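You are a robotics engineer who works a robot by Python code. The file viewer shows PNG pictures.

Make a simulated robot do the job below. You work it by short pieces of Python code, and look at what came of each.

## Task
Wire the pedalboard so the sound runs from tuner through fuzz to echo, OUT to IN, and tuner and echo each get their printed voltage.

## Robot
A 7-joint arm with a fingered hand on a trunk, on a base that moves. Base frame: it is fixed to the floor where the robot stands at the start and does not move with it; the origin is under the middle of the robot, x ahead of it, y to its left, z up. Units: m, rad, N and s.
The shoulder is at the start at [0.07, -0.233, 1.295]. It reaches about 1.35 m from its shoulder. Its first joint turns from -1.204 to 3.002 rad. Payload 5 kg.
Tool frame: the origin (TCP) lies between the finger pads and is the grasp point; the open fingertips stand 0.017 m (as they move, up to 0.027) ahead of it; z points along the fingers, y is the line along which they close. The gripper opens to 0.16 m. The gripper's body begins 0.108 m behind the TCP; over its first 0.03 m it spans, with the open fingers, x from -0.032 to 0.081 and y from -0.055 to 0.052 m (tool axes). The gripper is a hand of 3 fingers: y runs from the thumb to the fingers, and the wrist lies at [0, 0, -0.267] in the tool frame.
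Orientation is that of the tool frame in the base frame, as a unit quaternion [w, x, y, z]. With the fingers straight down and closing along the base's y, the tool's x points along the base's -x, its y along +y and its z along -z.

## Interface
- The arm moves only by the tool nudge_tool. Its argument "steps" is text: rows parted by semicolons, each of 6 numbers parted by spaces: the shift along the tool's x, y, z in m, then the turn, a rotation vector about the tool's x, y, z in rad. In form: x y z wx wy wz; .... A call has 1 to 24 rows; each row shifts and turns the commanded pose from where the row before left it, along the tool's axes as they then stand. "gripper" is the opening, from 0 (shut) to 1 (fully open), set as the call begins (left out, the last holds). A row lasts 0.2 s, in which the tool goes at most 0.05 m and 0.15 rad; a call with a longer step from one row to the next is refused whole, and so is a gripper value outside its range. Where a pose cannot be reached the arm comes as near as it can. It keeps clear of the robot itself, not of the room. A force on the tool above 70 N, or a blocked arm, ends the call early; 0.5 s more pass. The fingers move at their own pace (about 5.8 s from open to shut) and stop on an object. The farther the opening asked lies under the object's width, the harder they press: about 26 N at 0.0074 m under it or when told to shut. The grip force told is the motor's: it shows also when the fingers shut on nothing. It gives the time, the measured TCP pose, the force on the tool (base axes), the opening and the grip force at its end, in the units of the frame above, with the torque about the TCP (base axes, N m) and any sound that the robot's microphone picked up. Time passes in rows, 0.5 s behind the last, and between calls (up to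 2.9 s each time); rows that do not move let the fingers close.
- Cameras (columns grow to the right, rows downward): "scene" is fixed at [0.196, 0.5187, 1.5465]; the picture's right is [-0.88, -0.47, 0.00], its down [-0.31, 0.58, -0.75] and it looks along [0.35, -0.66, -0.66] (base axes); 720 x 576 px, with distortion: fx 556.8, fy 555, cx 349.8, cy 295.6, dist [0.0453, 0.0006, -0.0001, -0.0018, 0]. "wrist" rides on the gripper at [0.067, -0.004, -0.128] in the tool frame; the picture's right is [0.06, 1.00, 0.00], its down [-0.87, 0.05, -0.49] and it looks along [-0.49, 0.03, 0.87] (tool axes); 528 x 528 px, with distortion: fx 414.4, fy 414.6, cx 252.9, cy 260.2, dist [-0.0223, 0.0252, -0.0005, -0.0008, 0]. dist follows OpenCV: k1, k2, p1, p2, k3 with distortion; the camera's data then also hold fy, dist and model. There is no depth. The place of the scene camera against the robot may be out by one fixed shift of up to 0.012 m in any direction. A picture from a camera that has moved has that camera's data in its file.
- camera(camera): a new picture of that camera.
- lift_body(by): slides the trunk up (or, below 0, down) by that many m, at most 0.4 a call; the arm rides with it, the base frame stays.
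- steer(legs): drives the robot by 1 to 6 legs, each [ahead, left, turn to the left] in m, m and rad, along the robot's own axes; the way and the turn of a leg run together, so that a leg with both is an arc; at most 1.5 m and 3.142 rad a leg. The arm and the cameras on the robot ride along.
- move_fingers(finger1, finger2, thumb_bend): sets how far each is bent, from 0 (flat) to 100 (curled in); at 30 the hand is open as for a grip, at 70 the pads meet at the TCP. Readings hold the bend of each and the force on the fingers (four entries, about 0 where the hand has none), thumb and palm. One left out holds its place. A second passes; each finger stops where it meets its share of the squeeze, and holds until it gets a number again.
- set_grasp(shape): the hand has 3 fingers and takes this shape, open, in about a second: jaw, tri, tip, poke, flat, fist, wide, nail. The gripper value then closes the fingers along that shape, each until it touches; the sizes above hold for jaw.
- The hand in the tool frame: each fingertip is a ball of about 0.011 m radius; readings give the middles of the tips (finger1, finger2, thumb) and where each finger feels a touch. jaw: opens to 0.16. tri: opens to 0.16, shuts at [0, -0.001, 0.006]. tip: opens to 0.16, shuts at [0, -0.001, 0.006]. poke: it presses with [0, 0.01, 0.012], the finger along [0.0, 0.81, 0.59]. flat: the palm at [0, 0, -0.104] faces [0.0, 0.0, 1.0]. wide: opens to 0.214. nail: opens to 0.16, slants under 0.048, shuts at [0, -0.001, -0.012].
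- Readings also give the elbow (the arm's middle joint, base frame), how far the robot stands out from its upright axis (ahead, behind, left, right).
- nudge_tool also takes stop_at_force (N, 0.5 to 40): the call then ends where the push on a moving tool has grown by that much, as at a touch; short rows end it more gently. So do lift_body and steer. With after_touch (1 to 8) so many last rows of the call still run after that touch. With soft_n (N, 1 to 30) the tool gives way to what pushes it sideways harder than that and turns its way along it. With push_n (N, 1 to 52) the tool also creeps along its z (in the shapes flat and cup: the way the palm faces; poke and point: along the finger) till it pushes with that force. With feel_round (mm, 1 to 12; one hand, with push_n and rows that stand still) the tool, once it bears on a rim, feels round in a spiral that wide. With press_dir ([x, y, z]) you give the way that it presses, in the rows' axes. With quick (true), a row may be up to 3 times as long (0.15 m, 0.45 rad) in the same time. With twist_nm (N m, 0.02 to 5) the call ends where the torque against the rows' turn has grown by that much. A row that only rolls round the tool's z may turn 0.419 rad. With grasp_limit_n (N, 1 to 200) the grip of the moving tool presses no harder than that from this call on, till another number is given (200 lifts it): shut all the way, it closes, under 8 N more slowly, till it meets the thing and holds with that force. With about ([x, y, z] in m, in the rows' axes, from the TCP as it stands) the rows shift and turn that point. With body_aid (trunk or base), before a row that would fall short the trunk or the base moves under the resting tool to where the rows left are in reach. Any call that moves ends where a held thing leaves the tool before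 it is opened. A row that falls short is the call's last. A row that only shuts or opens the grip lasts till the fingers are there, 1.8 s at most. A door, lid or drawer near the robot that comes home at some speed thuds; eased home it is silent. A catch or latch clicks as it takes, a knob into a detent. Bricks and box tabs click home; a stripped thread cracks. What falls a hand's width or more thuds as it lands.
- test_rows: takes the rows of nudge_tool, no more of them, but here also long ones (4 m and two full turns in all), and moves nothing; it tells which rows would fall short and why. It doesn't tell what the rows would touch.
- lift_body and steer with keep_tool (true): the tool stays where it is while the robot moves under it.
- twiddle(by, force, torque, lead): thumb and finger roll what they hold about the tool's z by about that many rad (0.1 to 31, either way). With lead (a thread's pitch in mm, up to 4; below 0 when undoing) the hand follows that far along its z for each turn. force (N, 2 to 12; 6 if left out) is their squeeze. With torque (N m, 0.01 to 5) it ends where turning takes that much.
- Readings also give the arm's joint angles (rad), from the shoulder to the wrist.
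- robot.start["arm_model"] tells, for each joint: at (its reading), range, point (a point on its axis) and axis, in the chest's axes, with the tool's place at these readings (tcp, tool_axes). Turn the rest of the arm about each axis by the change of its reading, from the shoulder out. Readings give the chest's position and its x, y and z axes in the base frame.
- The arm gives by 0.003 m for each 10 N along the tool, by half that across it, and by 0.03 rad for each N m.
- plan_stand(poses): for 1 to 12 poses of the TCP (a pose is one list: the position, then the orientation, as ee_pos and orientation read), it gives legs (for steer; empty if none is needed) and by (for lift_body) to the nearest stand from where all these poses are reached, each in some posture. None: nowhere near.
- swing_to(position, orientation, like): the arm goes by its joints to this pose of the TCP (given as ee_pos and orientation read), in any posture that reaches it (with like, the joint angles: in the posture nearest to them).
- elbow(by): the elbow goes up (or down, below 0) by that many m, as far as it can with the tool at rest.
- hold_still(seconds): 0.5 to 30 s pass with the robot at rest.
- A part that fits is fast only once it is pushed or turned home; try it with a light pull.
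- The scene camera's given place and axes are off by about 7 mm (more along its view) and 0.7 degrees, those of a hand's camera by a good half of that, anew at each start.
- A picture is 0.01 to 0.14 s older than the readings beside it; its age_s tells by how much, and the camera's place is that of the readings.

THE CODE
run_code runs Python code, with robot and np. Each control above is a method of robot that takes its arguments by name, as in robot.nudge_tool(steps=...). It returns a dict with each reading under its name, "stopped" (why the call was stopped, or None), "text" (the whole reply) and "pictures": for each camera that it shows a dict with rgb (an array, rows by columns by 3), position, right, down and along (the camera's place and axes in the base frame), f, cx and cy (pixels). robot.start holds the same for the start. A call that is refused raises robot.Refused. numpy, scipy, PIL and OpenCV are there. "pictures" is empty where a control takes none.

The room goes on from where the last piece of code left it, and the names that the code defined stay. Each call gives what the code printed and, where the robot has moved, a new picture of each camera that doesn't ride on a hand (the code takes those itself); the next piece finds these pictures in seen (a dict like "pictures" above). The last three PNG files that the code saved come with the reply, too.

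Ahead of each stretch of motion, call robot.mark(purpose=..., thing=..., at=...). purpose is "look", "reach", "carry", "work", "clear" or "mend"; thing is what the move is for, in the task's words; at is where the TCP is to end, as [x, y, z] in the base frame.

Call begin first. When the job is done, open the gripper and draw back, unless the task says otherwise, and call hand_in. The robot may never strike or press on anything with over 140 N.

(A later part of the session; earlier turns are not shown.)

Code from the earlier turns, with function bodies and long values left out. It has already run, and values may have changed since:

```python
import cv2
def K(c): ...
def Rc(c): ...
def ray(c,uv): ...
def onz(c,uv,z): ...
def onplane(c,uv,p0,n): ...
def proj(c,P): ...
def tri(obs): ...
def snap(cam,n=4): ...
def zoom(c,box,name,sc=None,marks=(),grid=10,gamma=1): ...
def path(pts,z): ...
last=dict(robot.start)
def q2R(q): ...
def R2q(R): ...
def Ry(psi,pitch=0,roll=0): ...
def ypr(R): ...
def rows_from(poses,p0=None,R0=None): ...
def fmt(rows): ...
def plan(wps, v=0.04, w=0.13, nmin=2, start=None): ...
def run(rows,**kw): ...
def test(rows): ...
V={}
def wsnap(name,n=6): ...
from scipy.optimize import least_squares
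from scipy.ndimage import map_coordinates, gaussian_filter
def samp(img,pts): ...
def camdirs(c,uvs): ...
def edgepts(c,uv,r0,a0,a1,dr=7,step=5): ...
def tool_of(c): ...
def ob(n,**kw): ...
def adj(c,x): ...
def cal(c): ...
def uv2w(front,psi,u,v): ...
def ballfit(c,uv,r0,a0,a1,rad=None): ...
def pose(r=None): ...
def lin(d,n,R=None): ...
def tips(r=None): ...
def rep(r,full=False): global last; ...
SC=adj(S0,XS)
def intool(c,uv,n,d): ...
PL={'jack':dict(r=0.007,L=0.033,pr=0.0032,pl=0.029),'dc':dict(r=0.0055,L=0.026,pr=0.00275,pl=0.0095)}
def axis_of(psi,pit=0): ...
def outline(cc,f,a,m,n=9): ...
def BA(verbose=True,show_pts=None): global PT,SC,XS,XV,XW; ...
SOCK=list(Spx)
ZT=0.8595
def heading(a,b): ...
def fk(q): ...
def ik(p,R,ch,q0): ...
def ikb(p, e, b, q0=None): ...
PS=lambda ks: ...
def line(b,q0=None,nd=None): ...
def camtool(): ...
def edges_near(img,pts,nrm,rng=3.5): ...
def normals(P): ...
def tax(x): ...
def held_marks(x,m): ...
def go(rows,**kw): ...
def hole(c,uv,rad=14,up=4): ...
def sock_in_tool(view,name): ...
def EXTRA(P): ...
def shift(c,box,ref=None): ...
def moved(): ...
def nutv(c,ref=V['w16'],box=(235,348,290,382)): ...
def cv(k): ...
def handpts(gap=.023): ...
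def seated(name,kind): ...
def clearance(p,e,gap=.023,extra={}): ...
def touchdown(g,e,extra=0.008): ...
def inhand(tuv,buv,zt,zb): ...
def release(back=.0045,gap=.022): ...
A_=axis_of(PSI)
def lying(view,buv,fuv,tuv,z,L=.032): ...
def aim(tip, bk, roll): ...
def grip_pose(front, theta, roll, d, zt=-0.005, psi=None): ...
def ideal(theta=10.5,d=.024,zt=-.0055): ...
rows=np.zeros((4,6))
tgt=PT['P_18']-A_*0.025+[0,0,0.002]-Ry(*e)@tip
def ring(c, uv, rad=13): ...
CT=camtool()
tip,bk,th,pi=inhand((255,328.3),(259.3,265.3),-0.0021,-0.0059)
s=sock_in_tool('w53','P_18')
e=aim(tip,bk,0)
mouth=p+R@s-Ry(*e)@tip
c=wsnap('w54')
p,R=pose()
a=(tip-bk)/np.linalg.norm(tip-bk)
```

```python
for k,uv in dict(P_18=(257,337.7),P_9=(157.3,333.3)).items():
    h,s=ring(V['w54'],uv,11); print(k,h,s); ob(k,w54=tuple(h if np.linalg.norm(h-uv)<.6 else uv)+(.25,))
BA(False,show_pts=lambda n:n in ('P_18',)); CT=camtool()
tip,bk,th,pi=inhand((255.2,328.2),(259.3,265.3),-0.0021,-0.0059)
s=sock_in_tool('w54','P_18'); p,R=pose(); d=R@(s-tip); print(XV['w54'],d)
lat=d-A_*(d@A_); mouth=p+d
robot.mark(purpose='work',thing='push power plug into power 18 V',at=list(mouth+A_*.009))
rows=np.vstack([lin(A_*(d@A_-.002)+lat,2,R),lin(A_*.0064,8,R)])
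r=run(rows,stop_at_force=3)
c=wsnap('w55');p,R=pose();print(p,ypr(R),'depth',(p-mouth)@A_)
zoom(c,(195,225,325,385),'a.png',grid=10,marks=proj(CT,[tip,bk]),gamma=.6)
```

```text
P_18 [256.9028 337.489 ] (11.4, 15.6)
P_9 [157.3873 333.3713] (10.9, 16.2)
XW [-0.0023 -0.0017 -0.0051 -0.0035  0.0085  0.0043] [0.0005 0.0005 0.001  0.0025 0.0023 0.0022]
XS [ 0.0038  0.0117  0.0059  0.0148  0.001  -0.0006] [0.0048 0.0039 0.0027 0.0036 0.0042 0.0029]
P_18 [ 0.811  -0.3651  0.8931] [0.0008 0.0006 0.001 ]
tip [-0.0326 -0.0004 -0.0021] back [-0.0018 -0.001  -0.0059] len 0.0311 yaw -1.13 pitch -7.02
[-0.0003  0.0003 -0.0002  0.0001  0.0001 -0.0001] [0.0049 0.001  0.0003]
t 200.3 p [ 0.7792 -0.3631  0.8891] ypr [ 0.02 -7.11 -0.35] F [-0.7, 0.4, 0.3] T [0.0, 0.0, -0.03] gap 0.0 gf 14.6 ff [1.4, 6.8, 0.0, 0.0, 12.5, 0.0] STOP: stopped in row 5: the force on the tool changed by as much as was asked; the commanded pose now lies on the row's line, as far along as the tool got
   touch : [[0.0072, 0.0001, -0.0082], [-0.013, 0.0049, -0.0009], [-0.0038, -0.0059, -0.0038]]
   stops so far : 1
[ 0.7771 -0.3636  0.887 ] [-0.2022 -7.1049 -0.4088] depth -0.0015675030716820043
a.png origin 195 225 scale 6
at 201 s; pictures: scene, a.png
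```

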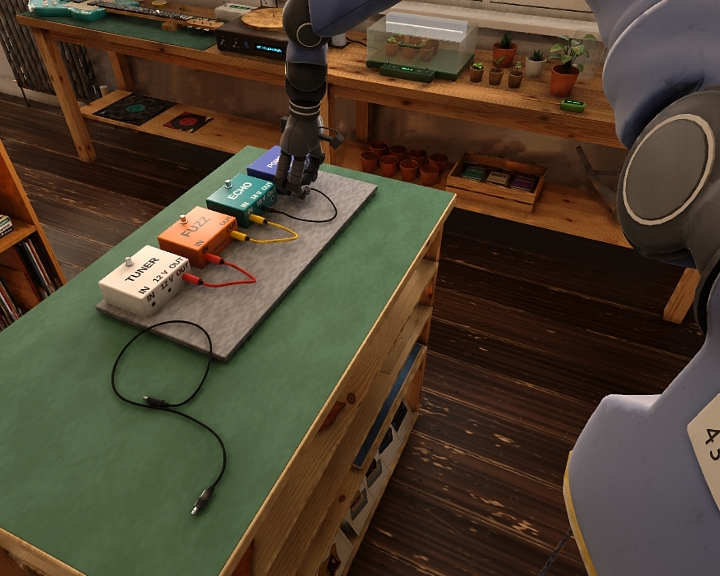

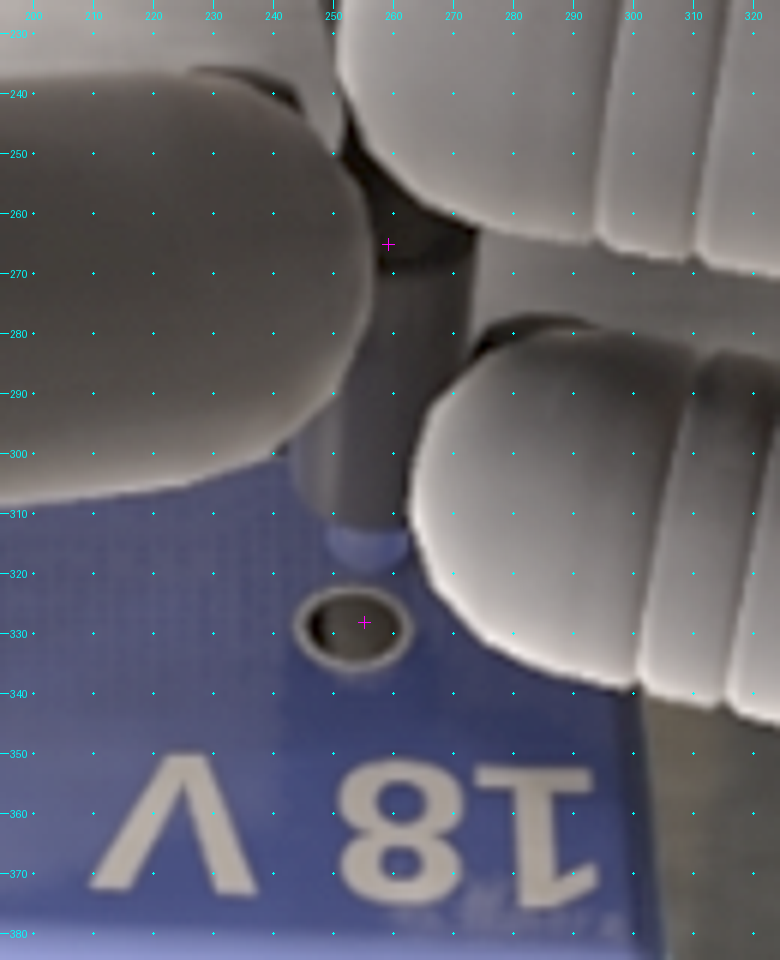

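```python
c=wsnap('w55',16)
def zoom2(c,box,name,**kw):
    x0,y0,x1,y1=box; sub=c['rgb'][y0:y1,x0:x1].astype(float); lo=np.percentile(sub,1); hi=np.percentile(sub,kw.pop('pc',80))
    c2=dict(c); c2['rgb']=np.clip((c['rgb'].astype(float)-lo)/(hi-lo)*230,0,255).astype(np.uint8); zoom(c2,box,name,**kw)
zoom2(c,(225,255,285,360),'a.png',grid=5,sc=10)
zoom2(V['w54'],(225,255,285,360),'b.png',grid=5,sc=10)
zoom(c,(120,280,320,420),'c.png',grid=10,gamma=.6)
```

```text
a.png origin 225 255 scale 10
b.png origin 225 255 scale 10
c.png origin 120 280 scale 5
at 201 s; pictures: a.png, b.png, c.png
```

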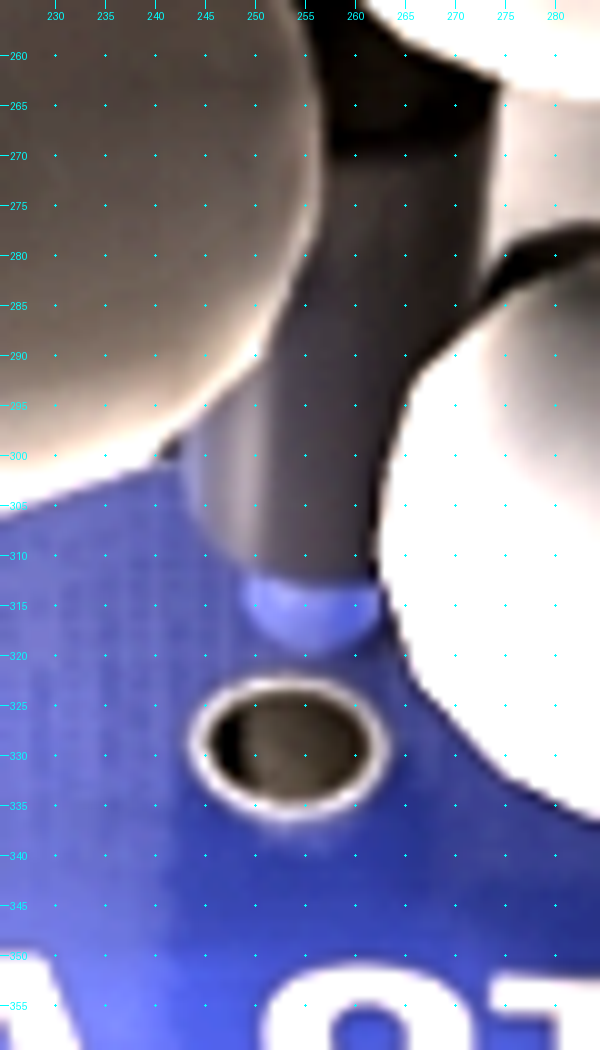

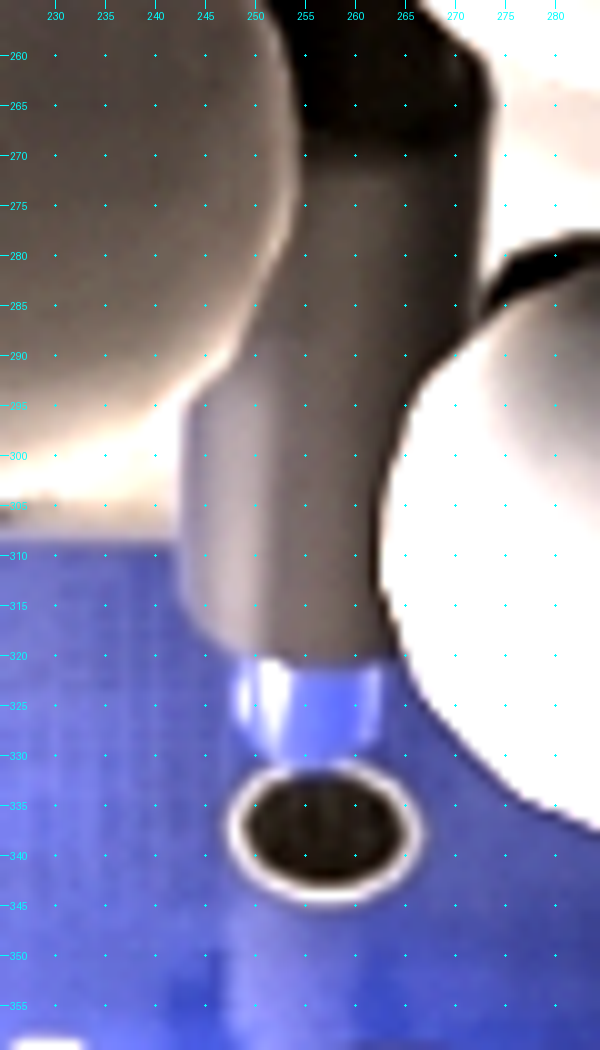

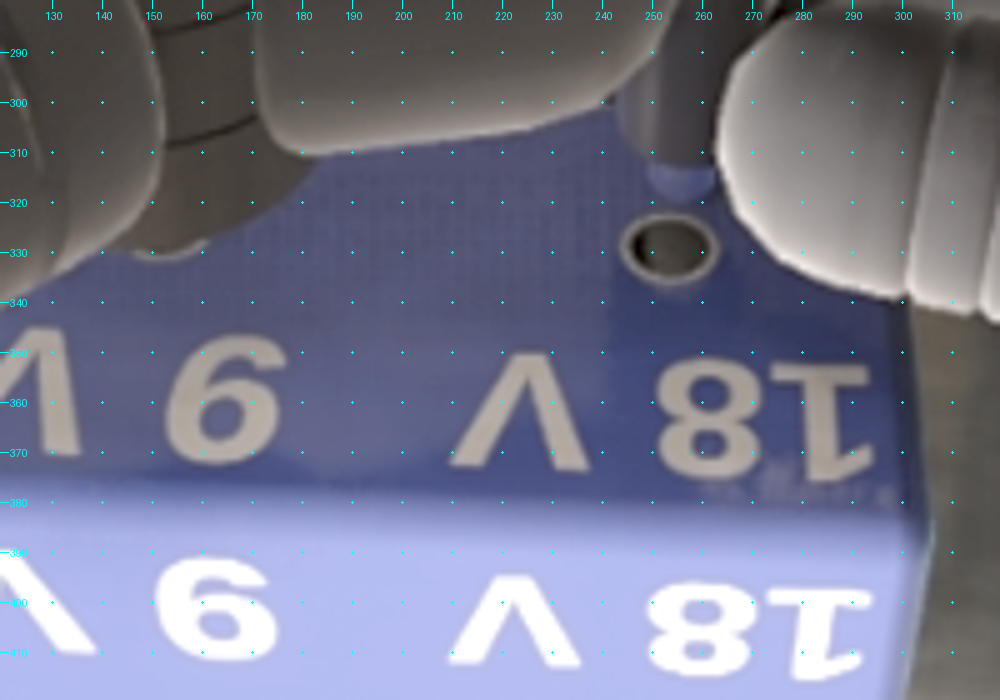

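```python
def apex(xb,zb,pit,yaw,L,pl,yb=0):
    a=tax([0,0,0,yaw,pit]); n=np.array([0,0,-1.]); n=n-a*(n@a); n/=np.linalg.norm(n); b=np.array([xb,yb,zb]); r=.0049
    t=b+a*(L+pl-.0016)+n*.0012; w=t-CT['position']; w/=np.linalg.norm(w); dn=np.cross([0,-1,0],w); dn=dn*np.sign(dn@Rc(CT)[1])
    return proj(CT,[b+r*n,b+a*L+r*n,t+dn*.0016])[:,1],b+a*(L+pl)
s=least_squares(lambda x:apex(x[0],-.0050,-.5,7,x[1],x[2])[0]-[258.3,315.5,330.7],[0,.024,.009],x_scale=.001); print(s.x); LD,PLD=s.x[1:]
print(apex(s.x[0],-.005,-.5,7,LD,PLD)[1])
for nm,m,yaw in [('w51',[270.7,325.7,338.3],-3),('w54',[271,321.3,331.6],-1),('w55',[270,313,319.8],-1)]:
    for zb in (-.005,-.006,-.007):
        s=least_squares(lambda x:apex(x[0],zb,x[1],yaw,LD,PLD)[0]-m,[0,0.],x_scale=[.001,1]); t=apex(s.x[0],zb,s.x[1],yaw,LD,PLD)[1]; print(nm,zb,s.x,s.fun,t,proj(CT,t))
h,_=ring(V['w55'],(253.5,329.3),11); ob('P_18',w55=(253.4,329.3,.25))
p,R=pose(); s54=sock_in_tool('w54','P_18'); n=R.T@A_; print(s54,n)
# the hand moved level between the two views: find the hole on its ray at unchanged height
up=R.T@[0,0,1.]; s55=onplane(CT,(253.4,329.3),s54-up*.0003,up); print(s55,(s54-s55)@n)
print('tip on face',onplane(CT,(255.5,315.5),s55,n))
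```

```text
[0.0034 0.0244 0.0098]
[-0.0305 -0.0042 -0.0047]
w51 -0.005 [-0.0013 -3.3144] [ 0.2032 -0.6472  0.435 ] [-0.0354  0.0018 -0.003 ] [[260.3018 335.5086]]
w51 -0.006 [-0.0007 -3.7578] [ 0.1857 -0.5952  0.4012] [-0.0347  0.0018 -0.0038] [[260.4331 335.4168]]
w51 -0.007 [-0.     -4.1985] [ 0.1684 -0.5431  0.3672] [-0.034   0.0018 -0.0045] [[260.5661 335.3243]]
w54 -0.005 [-0.001  -9.1287] [ 0.2079 -0.7057  0.4895] [-0.0347  0.0006  0.0004] [[257.4004 328.4876]]
w54 -0.006 [-0.0003 -9.5024] [ 0.194  -0.6619  0.4601] [-0.034   0.0006 -0.0004] [[257.5154 328.4038]]
w54 -0.007 [ 0.0003 -9.8745] [ 0.1802 -0.6178  0.4305] [-0.0333  0.0006 -0.0011] [[257.6319 328.3191]]
w55 -0.005 [  0.0001 -17.9322] [ 0.2462 -0.9076  0.6532] [-0.0324  0.0006  0.0055] [[257.722 316.315]]
w55 -0.006 [  0.0007 -18.2186] [ 0.2358 -0.8728  0.629 ] [-0.0318  0.0006  0.0047] [[257.8366 316.2405]]
w55 -0.007 [  0.0013 -18.5044] [ 0.2254 -0.8376  0.6046] [-0.0311  0.0006  0.0038] [[257.9526 316.1651]]
[-0.0375  0.0006 -0.0018] [-0.9921  0.0237  0.1235]
[-0.0333 -0.0011 -0.002 ] 0.004273897395360424
tip on face [-0.0323 -0.0004  0.0058]
at 201 s; pictures: none, as the robot has not moved
```

```python
tip=onz(CT,(255.5,316),0.0053); bk=tip-tax([0,0,0,-1,-17])*.033
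p,R=pose(); e=aim(tip,bk,0); mouth=p+R@s55-Ry(*e)@tip; print(mouth-p,e,clearance(mouth+A_*.01,e,0))
robot.mark(purpose='mend',thing='line the tilted power plug up with power 18 V',at=list(mouth))
r=go(plan([(p+[-.003,0,.0005],(0,-10,0)),(mouth-A_*.003,e)],v=0.003,w=.05))
c=wsnap('w56',10);p,R=pose();print(p,ypr(R),'depth',(p-mouth)@A_,mouth)
a=(tip-bk)/np.linalg.norm(tip-bk); print(proj(CT,[tip+a*.003]))
zoom(c,(120,260,320,400),'a.png',grid=10,marks=proj(CT,[tip,tip+a*.003]),gamma=.6)
zoom2(c,(225,255,285,360),'b.png',grid=5,sc=10)
```

```text
[ 0.0004 -0.0009  0.0018] (np.float64(0.14733255350017974), np.float64(-17.002440164759516), 0) echo 4.7(f21), power 2.7(f20), board 13.1(f10)
t 201.9 p [ 0.7755 -0.3648  0.8904] ypr [  0.56 -17.02   0.15] F [-0.1, -0.2, 0.4] T [-0.02, 0.03, -0.02] gap 0.0 gf 10.5 ff [1.1, 6.2, 0.0, 0.0, 11.3, 0.1] STOP: 
   touch : [[0.0076, 0.0015, -0.0084], [-0.0142, 0.0042, -0.0008], [-0.0043, -0.0059, -0.0039]]
   stops so far : 1
[ 0.7761 -0.3639  0.8893] [  0.4929 -16.826    0.1014] depth -0.0014524788380309874 [ 0.7775 -0.3645  0.8887]
[[255.1643 320.287 ]]
a.png origin 120 260 scale 5
b.png origin 225 255 scale 10
at 202 s; pictures: scene, a.png, b.png
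```

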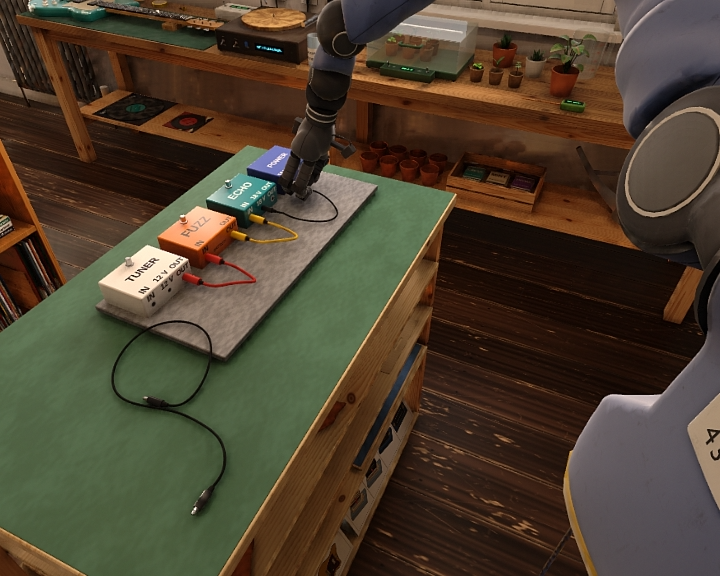

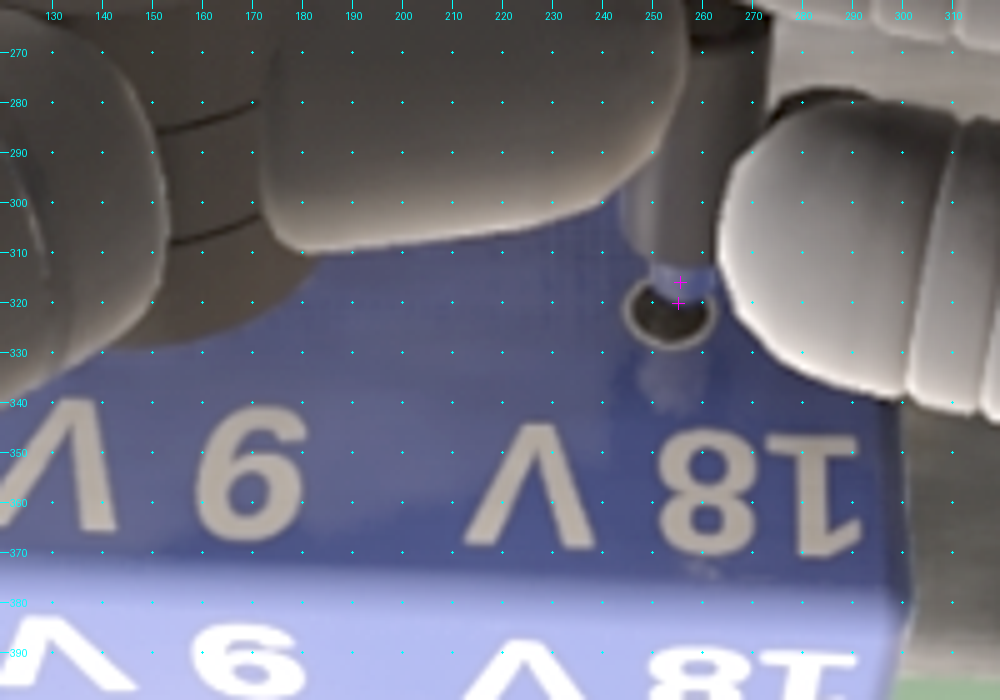

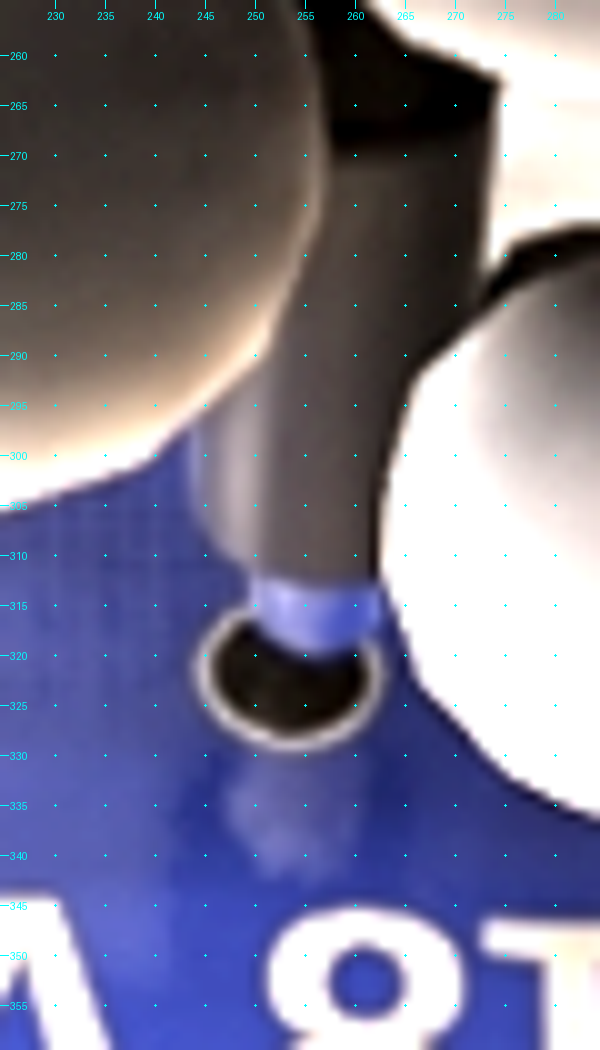

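```python
robot.mark(purpose='work',thing='push power plug into power 18 V',at=list(mouth+A_*.009))
R=pose()[1]
rows=np.vstack([lin(A_*.001+[0,-.0008,.0006],2,R),lin(A_*.0056,8,R)])
r=run(rows,stop_at_force=3)
c=wsnap('w57',8);p,R=pose();print(p,ypr(R),'depth',(p-mouth)@A_)
zoom2(c,(215,245,295,360),'b.png',grid=5,sc=9)
```

```text
t 203.6 p [ 0.7793 -0.3646  0.8902] ypr [  0.56 -17.02   0.15] F [0.0, -1.6, -0.7] T [-0.01, 0.03, -0.06] gap 0.0 gf 11.8 ff [0.9, 5.2, 0.0, 0.0, 11.9, 0.0] STOP: stopped in row 6: the force on the tool changed by as much as was asked; the commanded pose now lies on the row's line, as far along as the tool got
   touch : [[0.0068, 0.0014, -0.0069], [-0.0123, 0.0037, -0.0002], [-0.0038, -0.0054, -0.003]]
   stops so far : 1
[ 0.7768 -0.3653  0.8895] [  0.4086 -16.8899   0.17  ] depth -0.0007598404259895618
b.png origin 215 245 scale 9
at 204 s; pictures: scene, b.png
```

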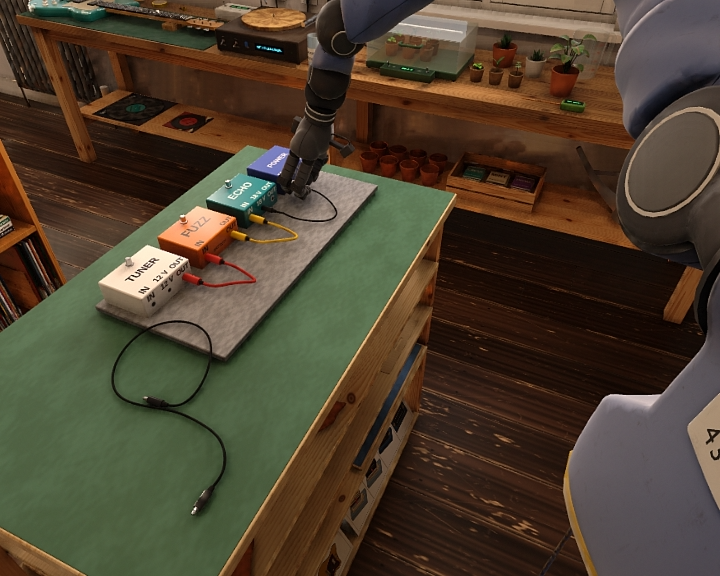

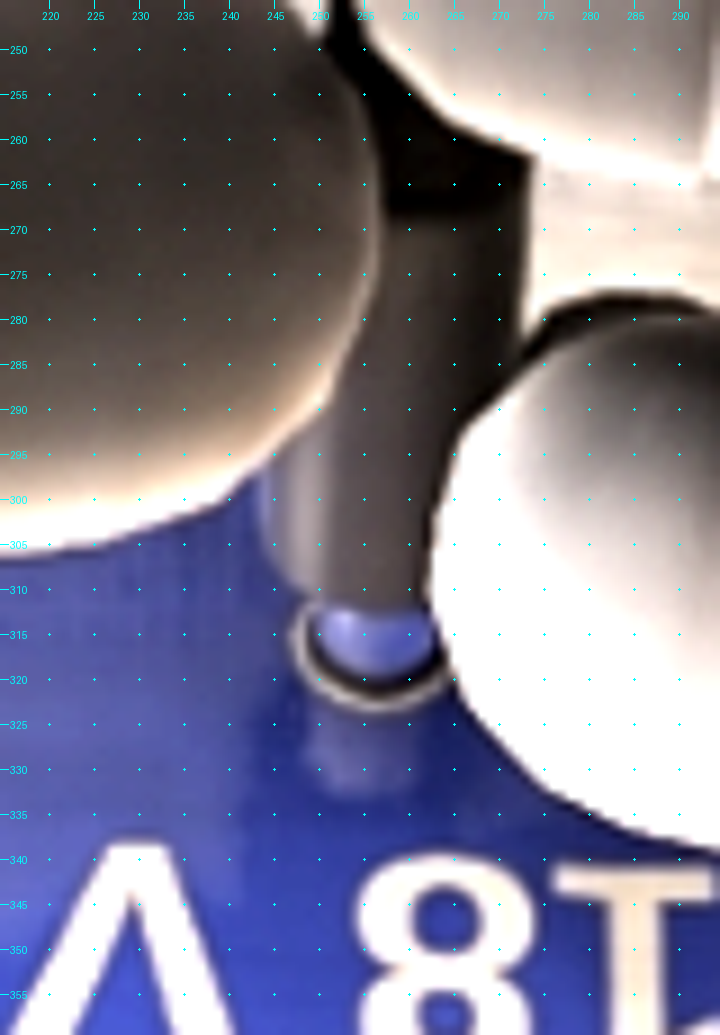

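```python
R=pose()[1]
rows=np.vstack([lin(A_*.001+[0,-.0003,0],2,R),lin(A_*.0042,6,R)])
r=run(rows,stop_at_force=7)
c=wsnap('w58',8);p,R=pose();print(p,ypr(R),'depth',(p-mouth)@A_)
zoom2(c,(215,245,295,360),'b.png',grid=5,sc=9)
```

```text
t 205.5 p [ 0.7821 -0.3652  0.8913] ypr [  0.54 -17.02   0.27] F [-4.3, 1.2, 0.1] T [-0.04, 0.04, 0.0] gap 0.0 gf 16.4 ff [1.8, 8.8, 0.0, 0.1, 16.3, 0.0] STOP: 
   touch : [[0.0075, 0.0008, -0.008], [-0.0134, 0.0055, -0.0017], [-0.0048, -0.0062, -0.0024]]
   stops so far : 1
[ 0.7815 -0.3648  0.8912] [  0.448  -17.0095   0.1554] depth 0.003961123747029285
b.png origin 215 245 scale 9
at 206 s; pictures: scene, b.png
```

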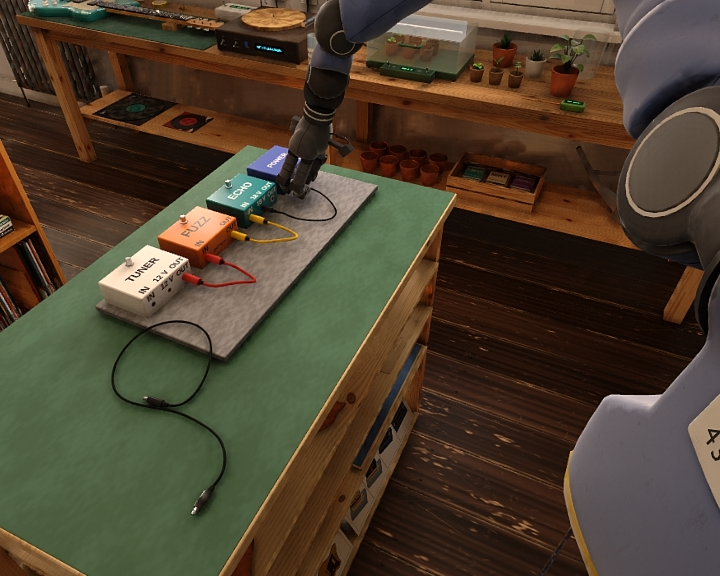

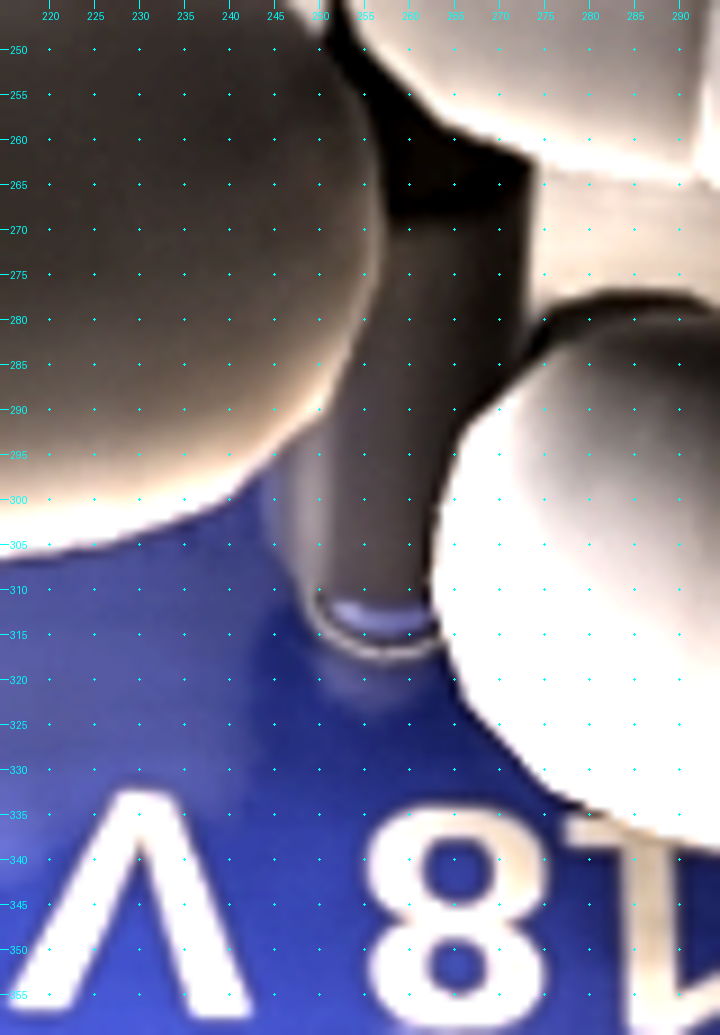

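```python
R=pose()[1]
r=run(lin(A_*.0065+[0,.0002,0],9,R),stop_at_force=12)
c=wsnap('w59',8);p,R=pose();print(p,ypr(R),'depth',(p-mouth)@A_)
zoom2(c,(215,245,295,360),'b.png',grid=5,sc=9)
S2=snap('scene',6)
zoom(S2,(130,380,190,425),'a.png',gamma=.7);zoom(S2,(175,465,235,525),'c.png',gamma=.7)
```

```text
t 207.6 p [ 0.7885 -0.3652  0.8916] ypr [  0.54 -17.02   0.27] F [-6.3, 0.0, 0.2] T [0.03, 0.0, -0.03] gap 0.0 gf 16.3 ff [2.7, 8.5, 0.1, 0.0, 18.2, 0.1] STOP: 
   touch : [[0.0062, 0.0005, -0.0067], [-0.0133, 0.0048, -0.0008], [-0.0045, -0.0067, -0.0035]]
   heard : snap
   stops so far : 1
[ 0.7867 -0.3659  0.8898] [  0.3621 -16.893    0.2753] depth 0.009131768311224265
b.png origin 215 245 scale 9
a.png origin 130 380 scale 18
c.png origin 175 465 scale 18
at 208 s; pictures: scene, b.png, a.png, c.png
```

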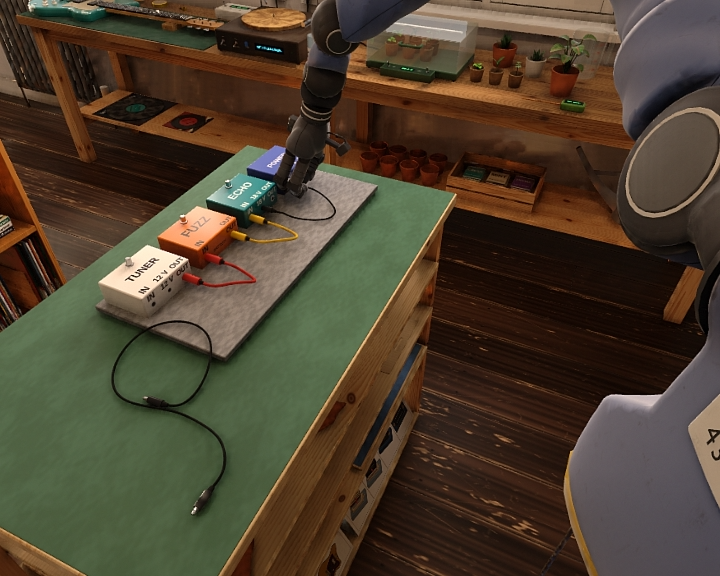

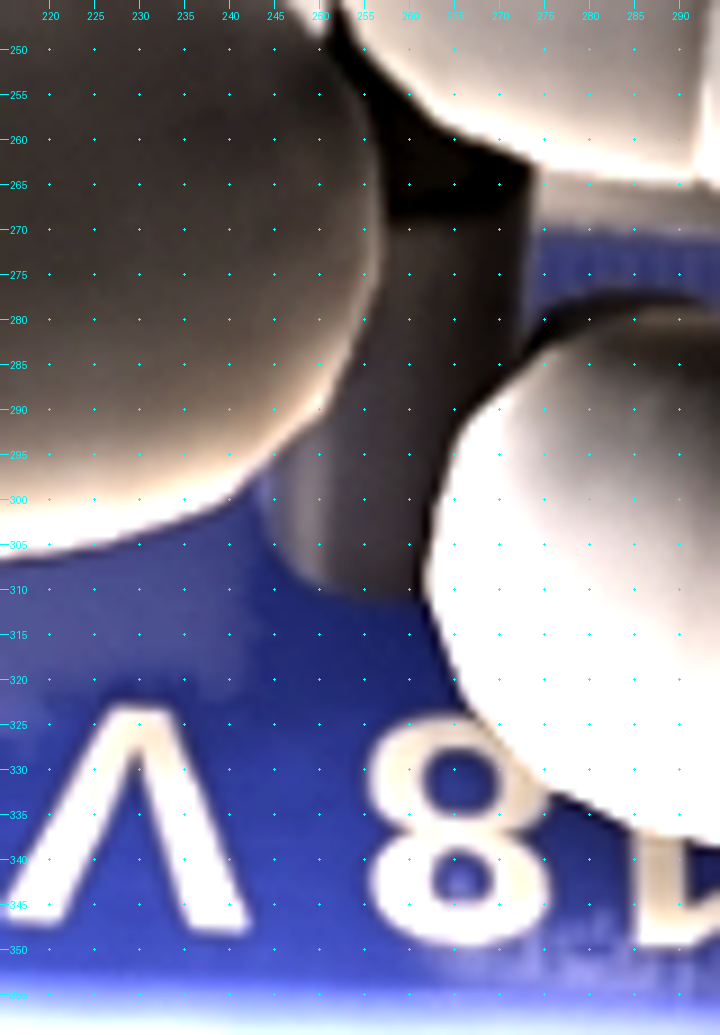

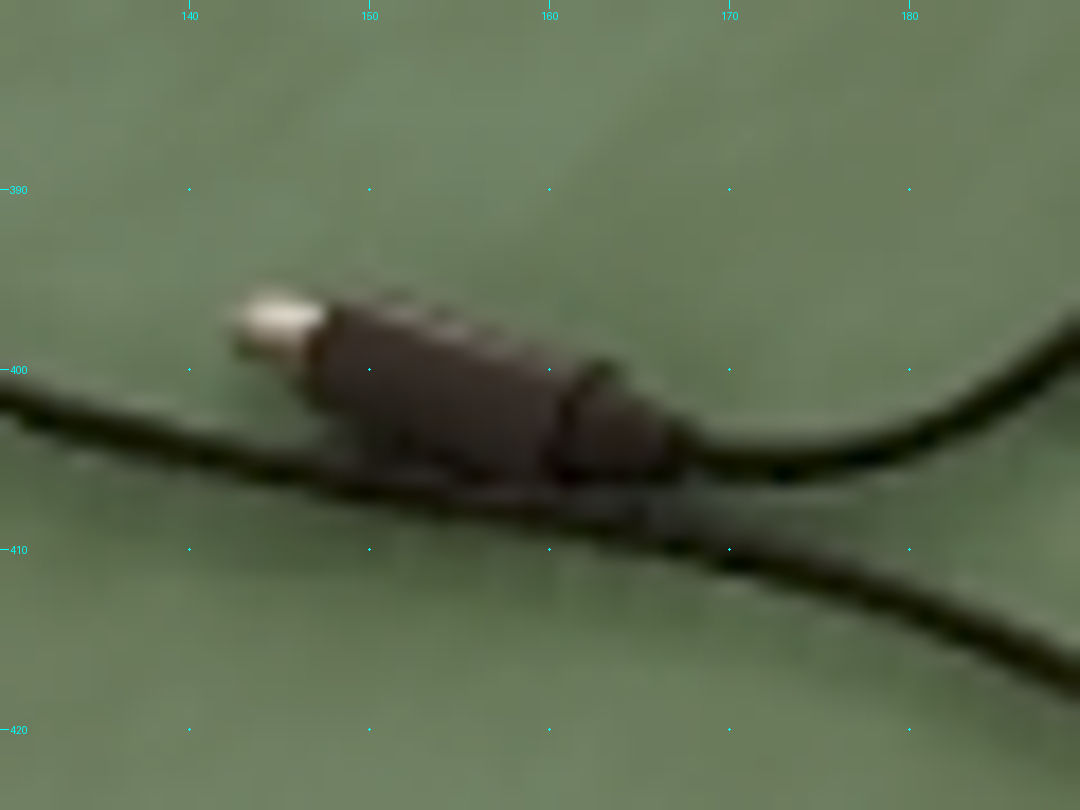

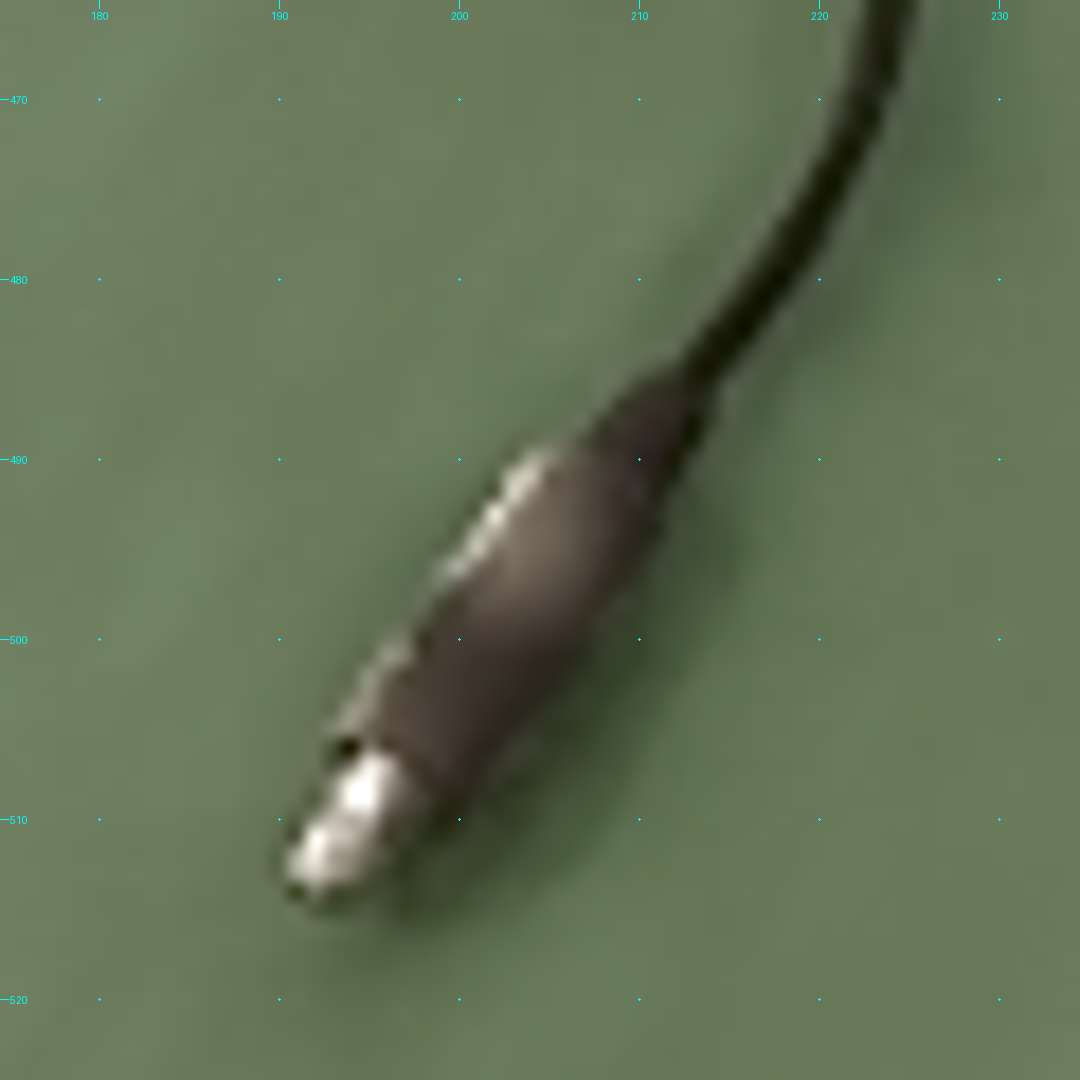

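```python
seated('P_18','dc')
z=ZT+.0052; t=onz(SC,(192,513.7),z); f=onz(SC,(196.3,507.8),z); b=onz(SC,(207.8,491.3),z); k=onz(SC,(212,485.6),z); psiD=heading(t,k); print(t,f,b,k,psiD)
fD=(f+b)/2+axis_of(psiD)*.012
g,e=grip_pose(fD,12.5,-5,.022,psi=psiD); print(g,e); gz=g[2]; g[2]=0.885
p,R=pose()
WP=[(p+[-.012,0,.03],(0,-15,0)),(p+[-.06,.08,.10],(12,-6,0)),((0.57,0.17,0.98),(82,0,-3)),(g+[.002,-.005,.045],e),(g,e)]
rows=plan(WP,v=0.044,w=.13); test(rows)
test(np.vstack([plan(WP,v=0.08,w=.25),lin([0,0,-.03],1,Ry(*e))]))
print(ikb(g,e,(-0.083,0.205,32.1,0)))
```

```text
[0.5201 0.3155 0.8647] [0.5203 0.3071 0.8647] [0.5217 0.2831 0.8647] [0.5219 0.2744 0.8647] 92.51244746986697
[0.5217 0.2851 0.8597] (np.float64(104.96411639726813), np.float64(1.1069291917031963), -5)
20 every row is in reach
fingertips at the last pose, as now bent (base frame): [[0.522, 0.27, 0.896], [0.508, 0.297, 0.894], [0.537, 0.289, 0.898]]
13 every row is in reach
fingertips at the last pose, as now bent (base frame): [[0.523, 0.27, 0.866], [0.508, 0.297, 0.864], [0.537, 0.289, 0.868]]
(array([-1.0283,  2.4501,  0.6981,  2.3517, -0.9625, -0.1093,  0.196 ]), np.float64(5.547095628019332e-05), np.float64(0.11553910273063117))
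at 208 s; pictures: scene
```

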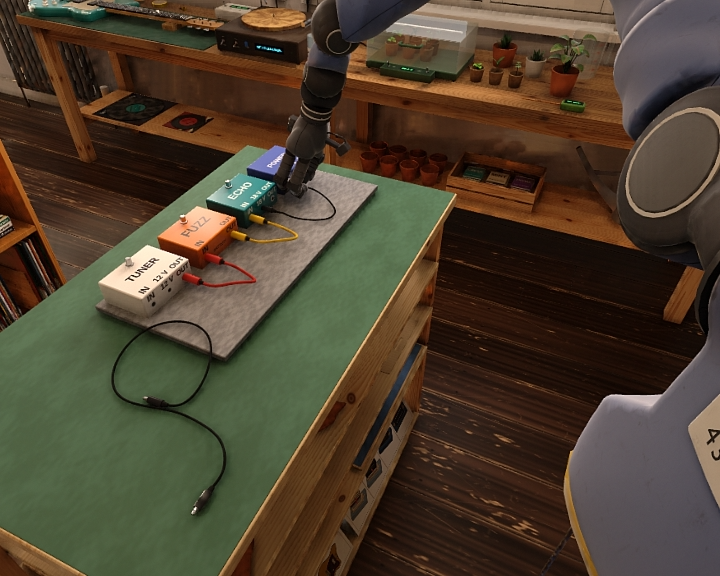

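```python
p,R=pose()
run(lin(-A_*.0022,2,R))
robot.mark(purpose='clear',thing='power plug in power 18 V',at=list(p+[-.012,0,.03]))
run(np.zeros((1,6)),gripper=.019/.16)
robot.mark(purpose='reach',thing='long power lead, first plug',at=[g[0],g[1],0.860])
r=go(plan(WP,v=0.042,w=.125))
```

```text
t 208.0 p [ 0.7885 -0.3651  0.8915] ypr [  0.42 -17.14   0.28] F [-1.0, -1.1, 0.4] T [-0.06, 0.0, -0.05] gap 0.0 gf 16.3 ff [2.3, 8.2, 0.1, 0.0, 18.3, 0.1] STOP: 
   touch : [[0.0071, 0.0011, -0.0062], [-0.0128, 0.0046, -0.0011], [-0.0037, -0.0063, -0.0032]]
   stops so far : 1
t 209.0 p [ 0.7879 -0.3642  0.891 ] ypr [  0.56 -17.02   0.15] F [0.3, -0.2, 0.8] T [0.01, -0.03, 0.05] gap 0.0192 gf 0.0 ff [0.0, 0.0, 0.0, 0.0, 0.0, 0.1] STOP: 
   mean force : [-0.87, -0.22, 0.38]
   stops so far : 1
t 213.7 p [0.5238 0.2851 0.8886] ypr [105.     1.14  -4.92] F [-0.4, 0.8, -0.5] T [0.01, -0.01, 0.01] gap 0.0201 gf 0.1 ff [0.0, 0.1, 0.0, 0.1, 0.1, 0.0] STOP: 
   stops so far : 1
at 214 s; pictures: scene
```

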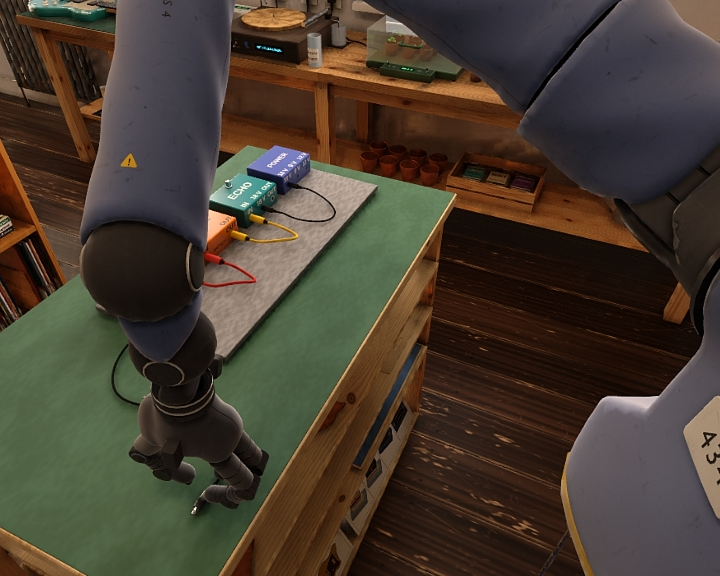

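```python
c=wsnap('w60');p,R=pose();print(p,ypr(R),g,last['joint angles'])
o=outline(cal(c),fD,axis_of(psiD),PL['dc'])
zoom(c,(190,180,330,320),'a.png',grid=10,marks=list(np.vstack([o['F'],o['B']])),gamma=.6)
S2=snap('scene',4);zoom(S2,(220,140,360,260),'c.png',gamma=.7)
```

```text
[0.5233 0.2857 0.8876] [104.9518   1.1149  -5.0933] [0.5217 0.2851 0.885 ] [-0.993, 2.494, 0.651, 2.349, -0.92, -0.105, 0.208]
a.png origin 190 180 scale 7
c.png origin 220 140 scale 7
at 214 s; pictures: a.png, c.png
```

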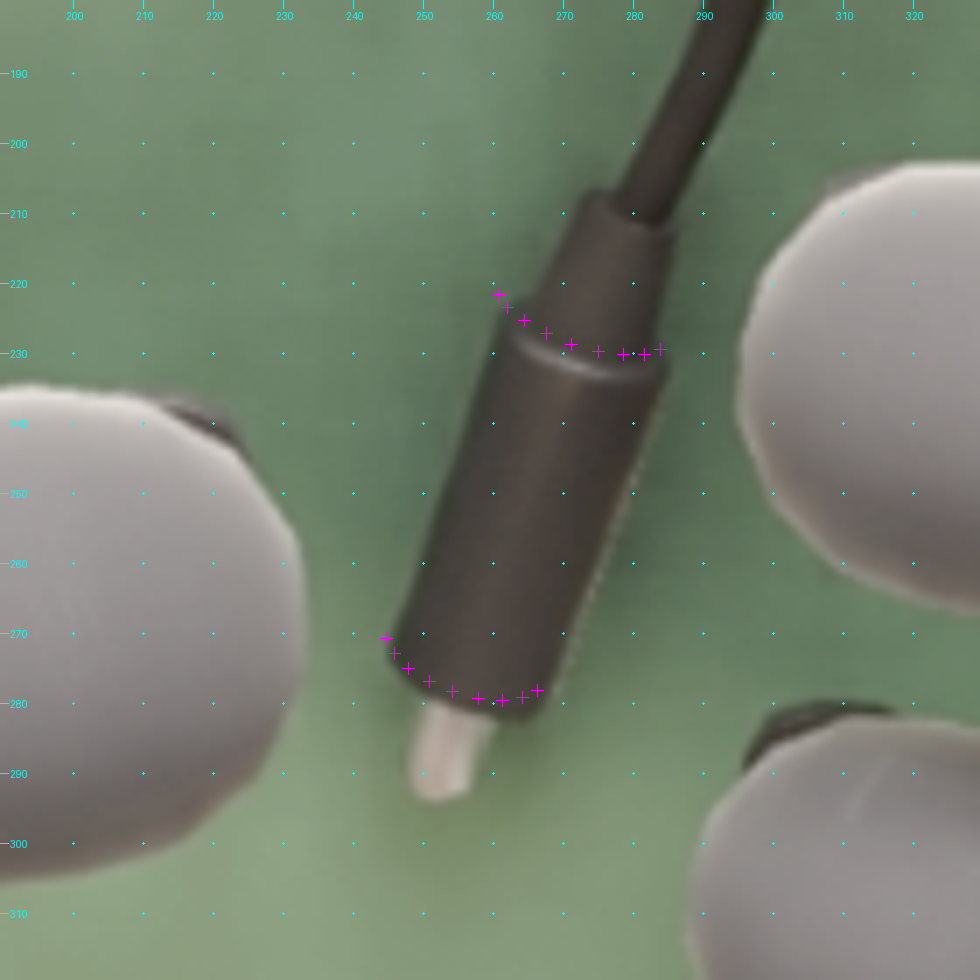

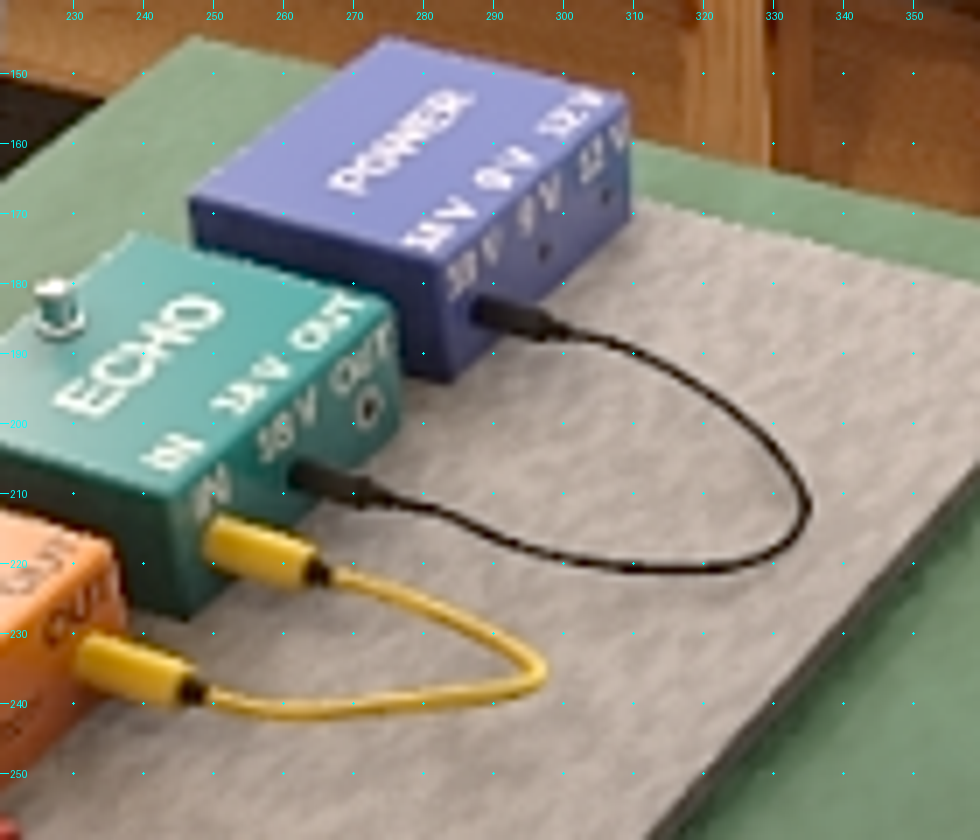

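```python
fD,psiD=lying('w60',(273.3,228.3),(256.3,275.5),(252,291),ZT+.0052,L=.024)
g,e=grip_pose(fD,12.5,-5,.0222,psi=psiD); g[2]=0.8645
r=touchdown(g,e)
c=wsnap('w61');p,R=pose();print(p,ypr(R),g)
zoom(c,(195,205,335,345),'a.png',grid=10,marks=ideal(12.5,.022,-.005),gamma=.55)
```

```text
[0.5207 0.2849 0.8647] [0.5199 0.3085 0.8647] [0.5191 0.3167 0.8647] psi 92.76468983773705 91.79418780473236 L 0.023605593485804165 0.031856837112294305
t 216.2 p [0.5207 0.285  0.8597] ypr [105.     1.14  -4.92] F [-1.0, -0.1, 3.0] T [0.02, 0.06, 0.04] gap 0.02 gf 0.1 ff [0.0, 2.3, 0.1, 0.0, 0.0, 0.0] STOP: stopped in row 10: the force on the tool changed by as much as was asked; the commanded pose now lies on the row's line, as far along as the tool got
   touch : [None, [-0.0151, 0.0205, -0.0021], None]
   stops so far : 1
[0.5219 0.2863 0.8602] [104.8775   1.1115  -5.0027] [0.5211 0.2865 0.8645]
a.png origin 195 205 scale 7
at 216 s; pictures: scene, a.png
```

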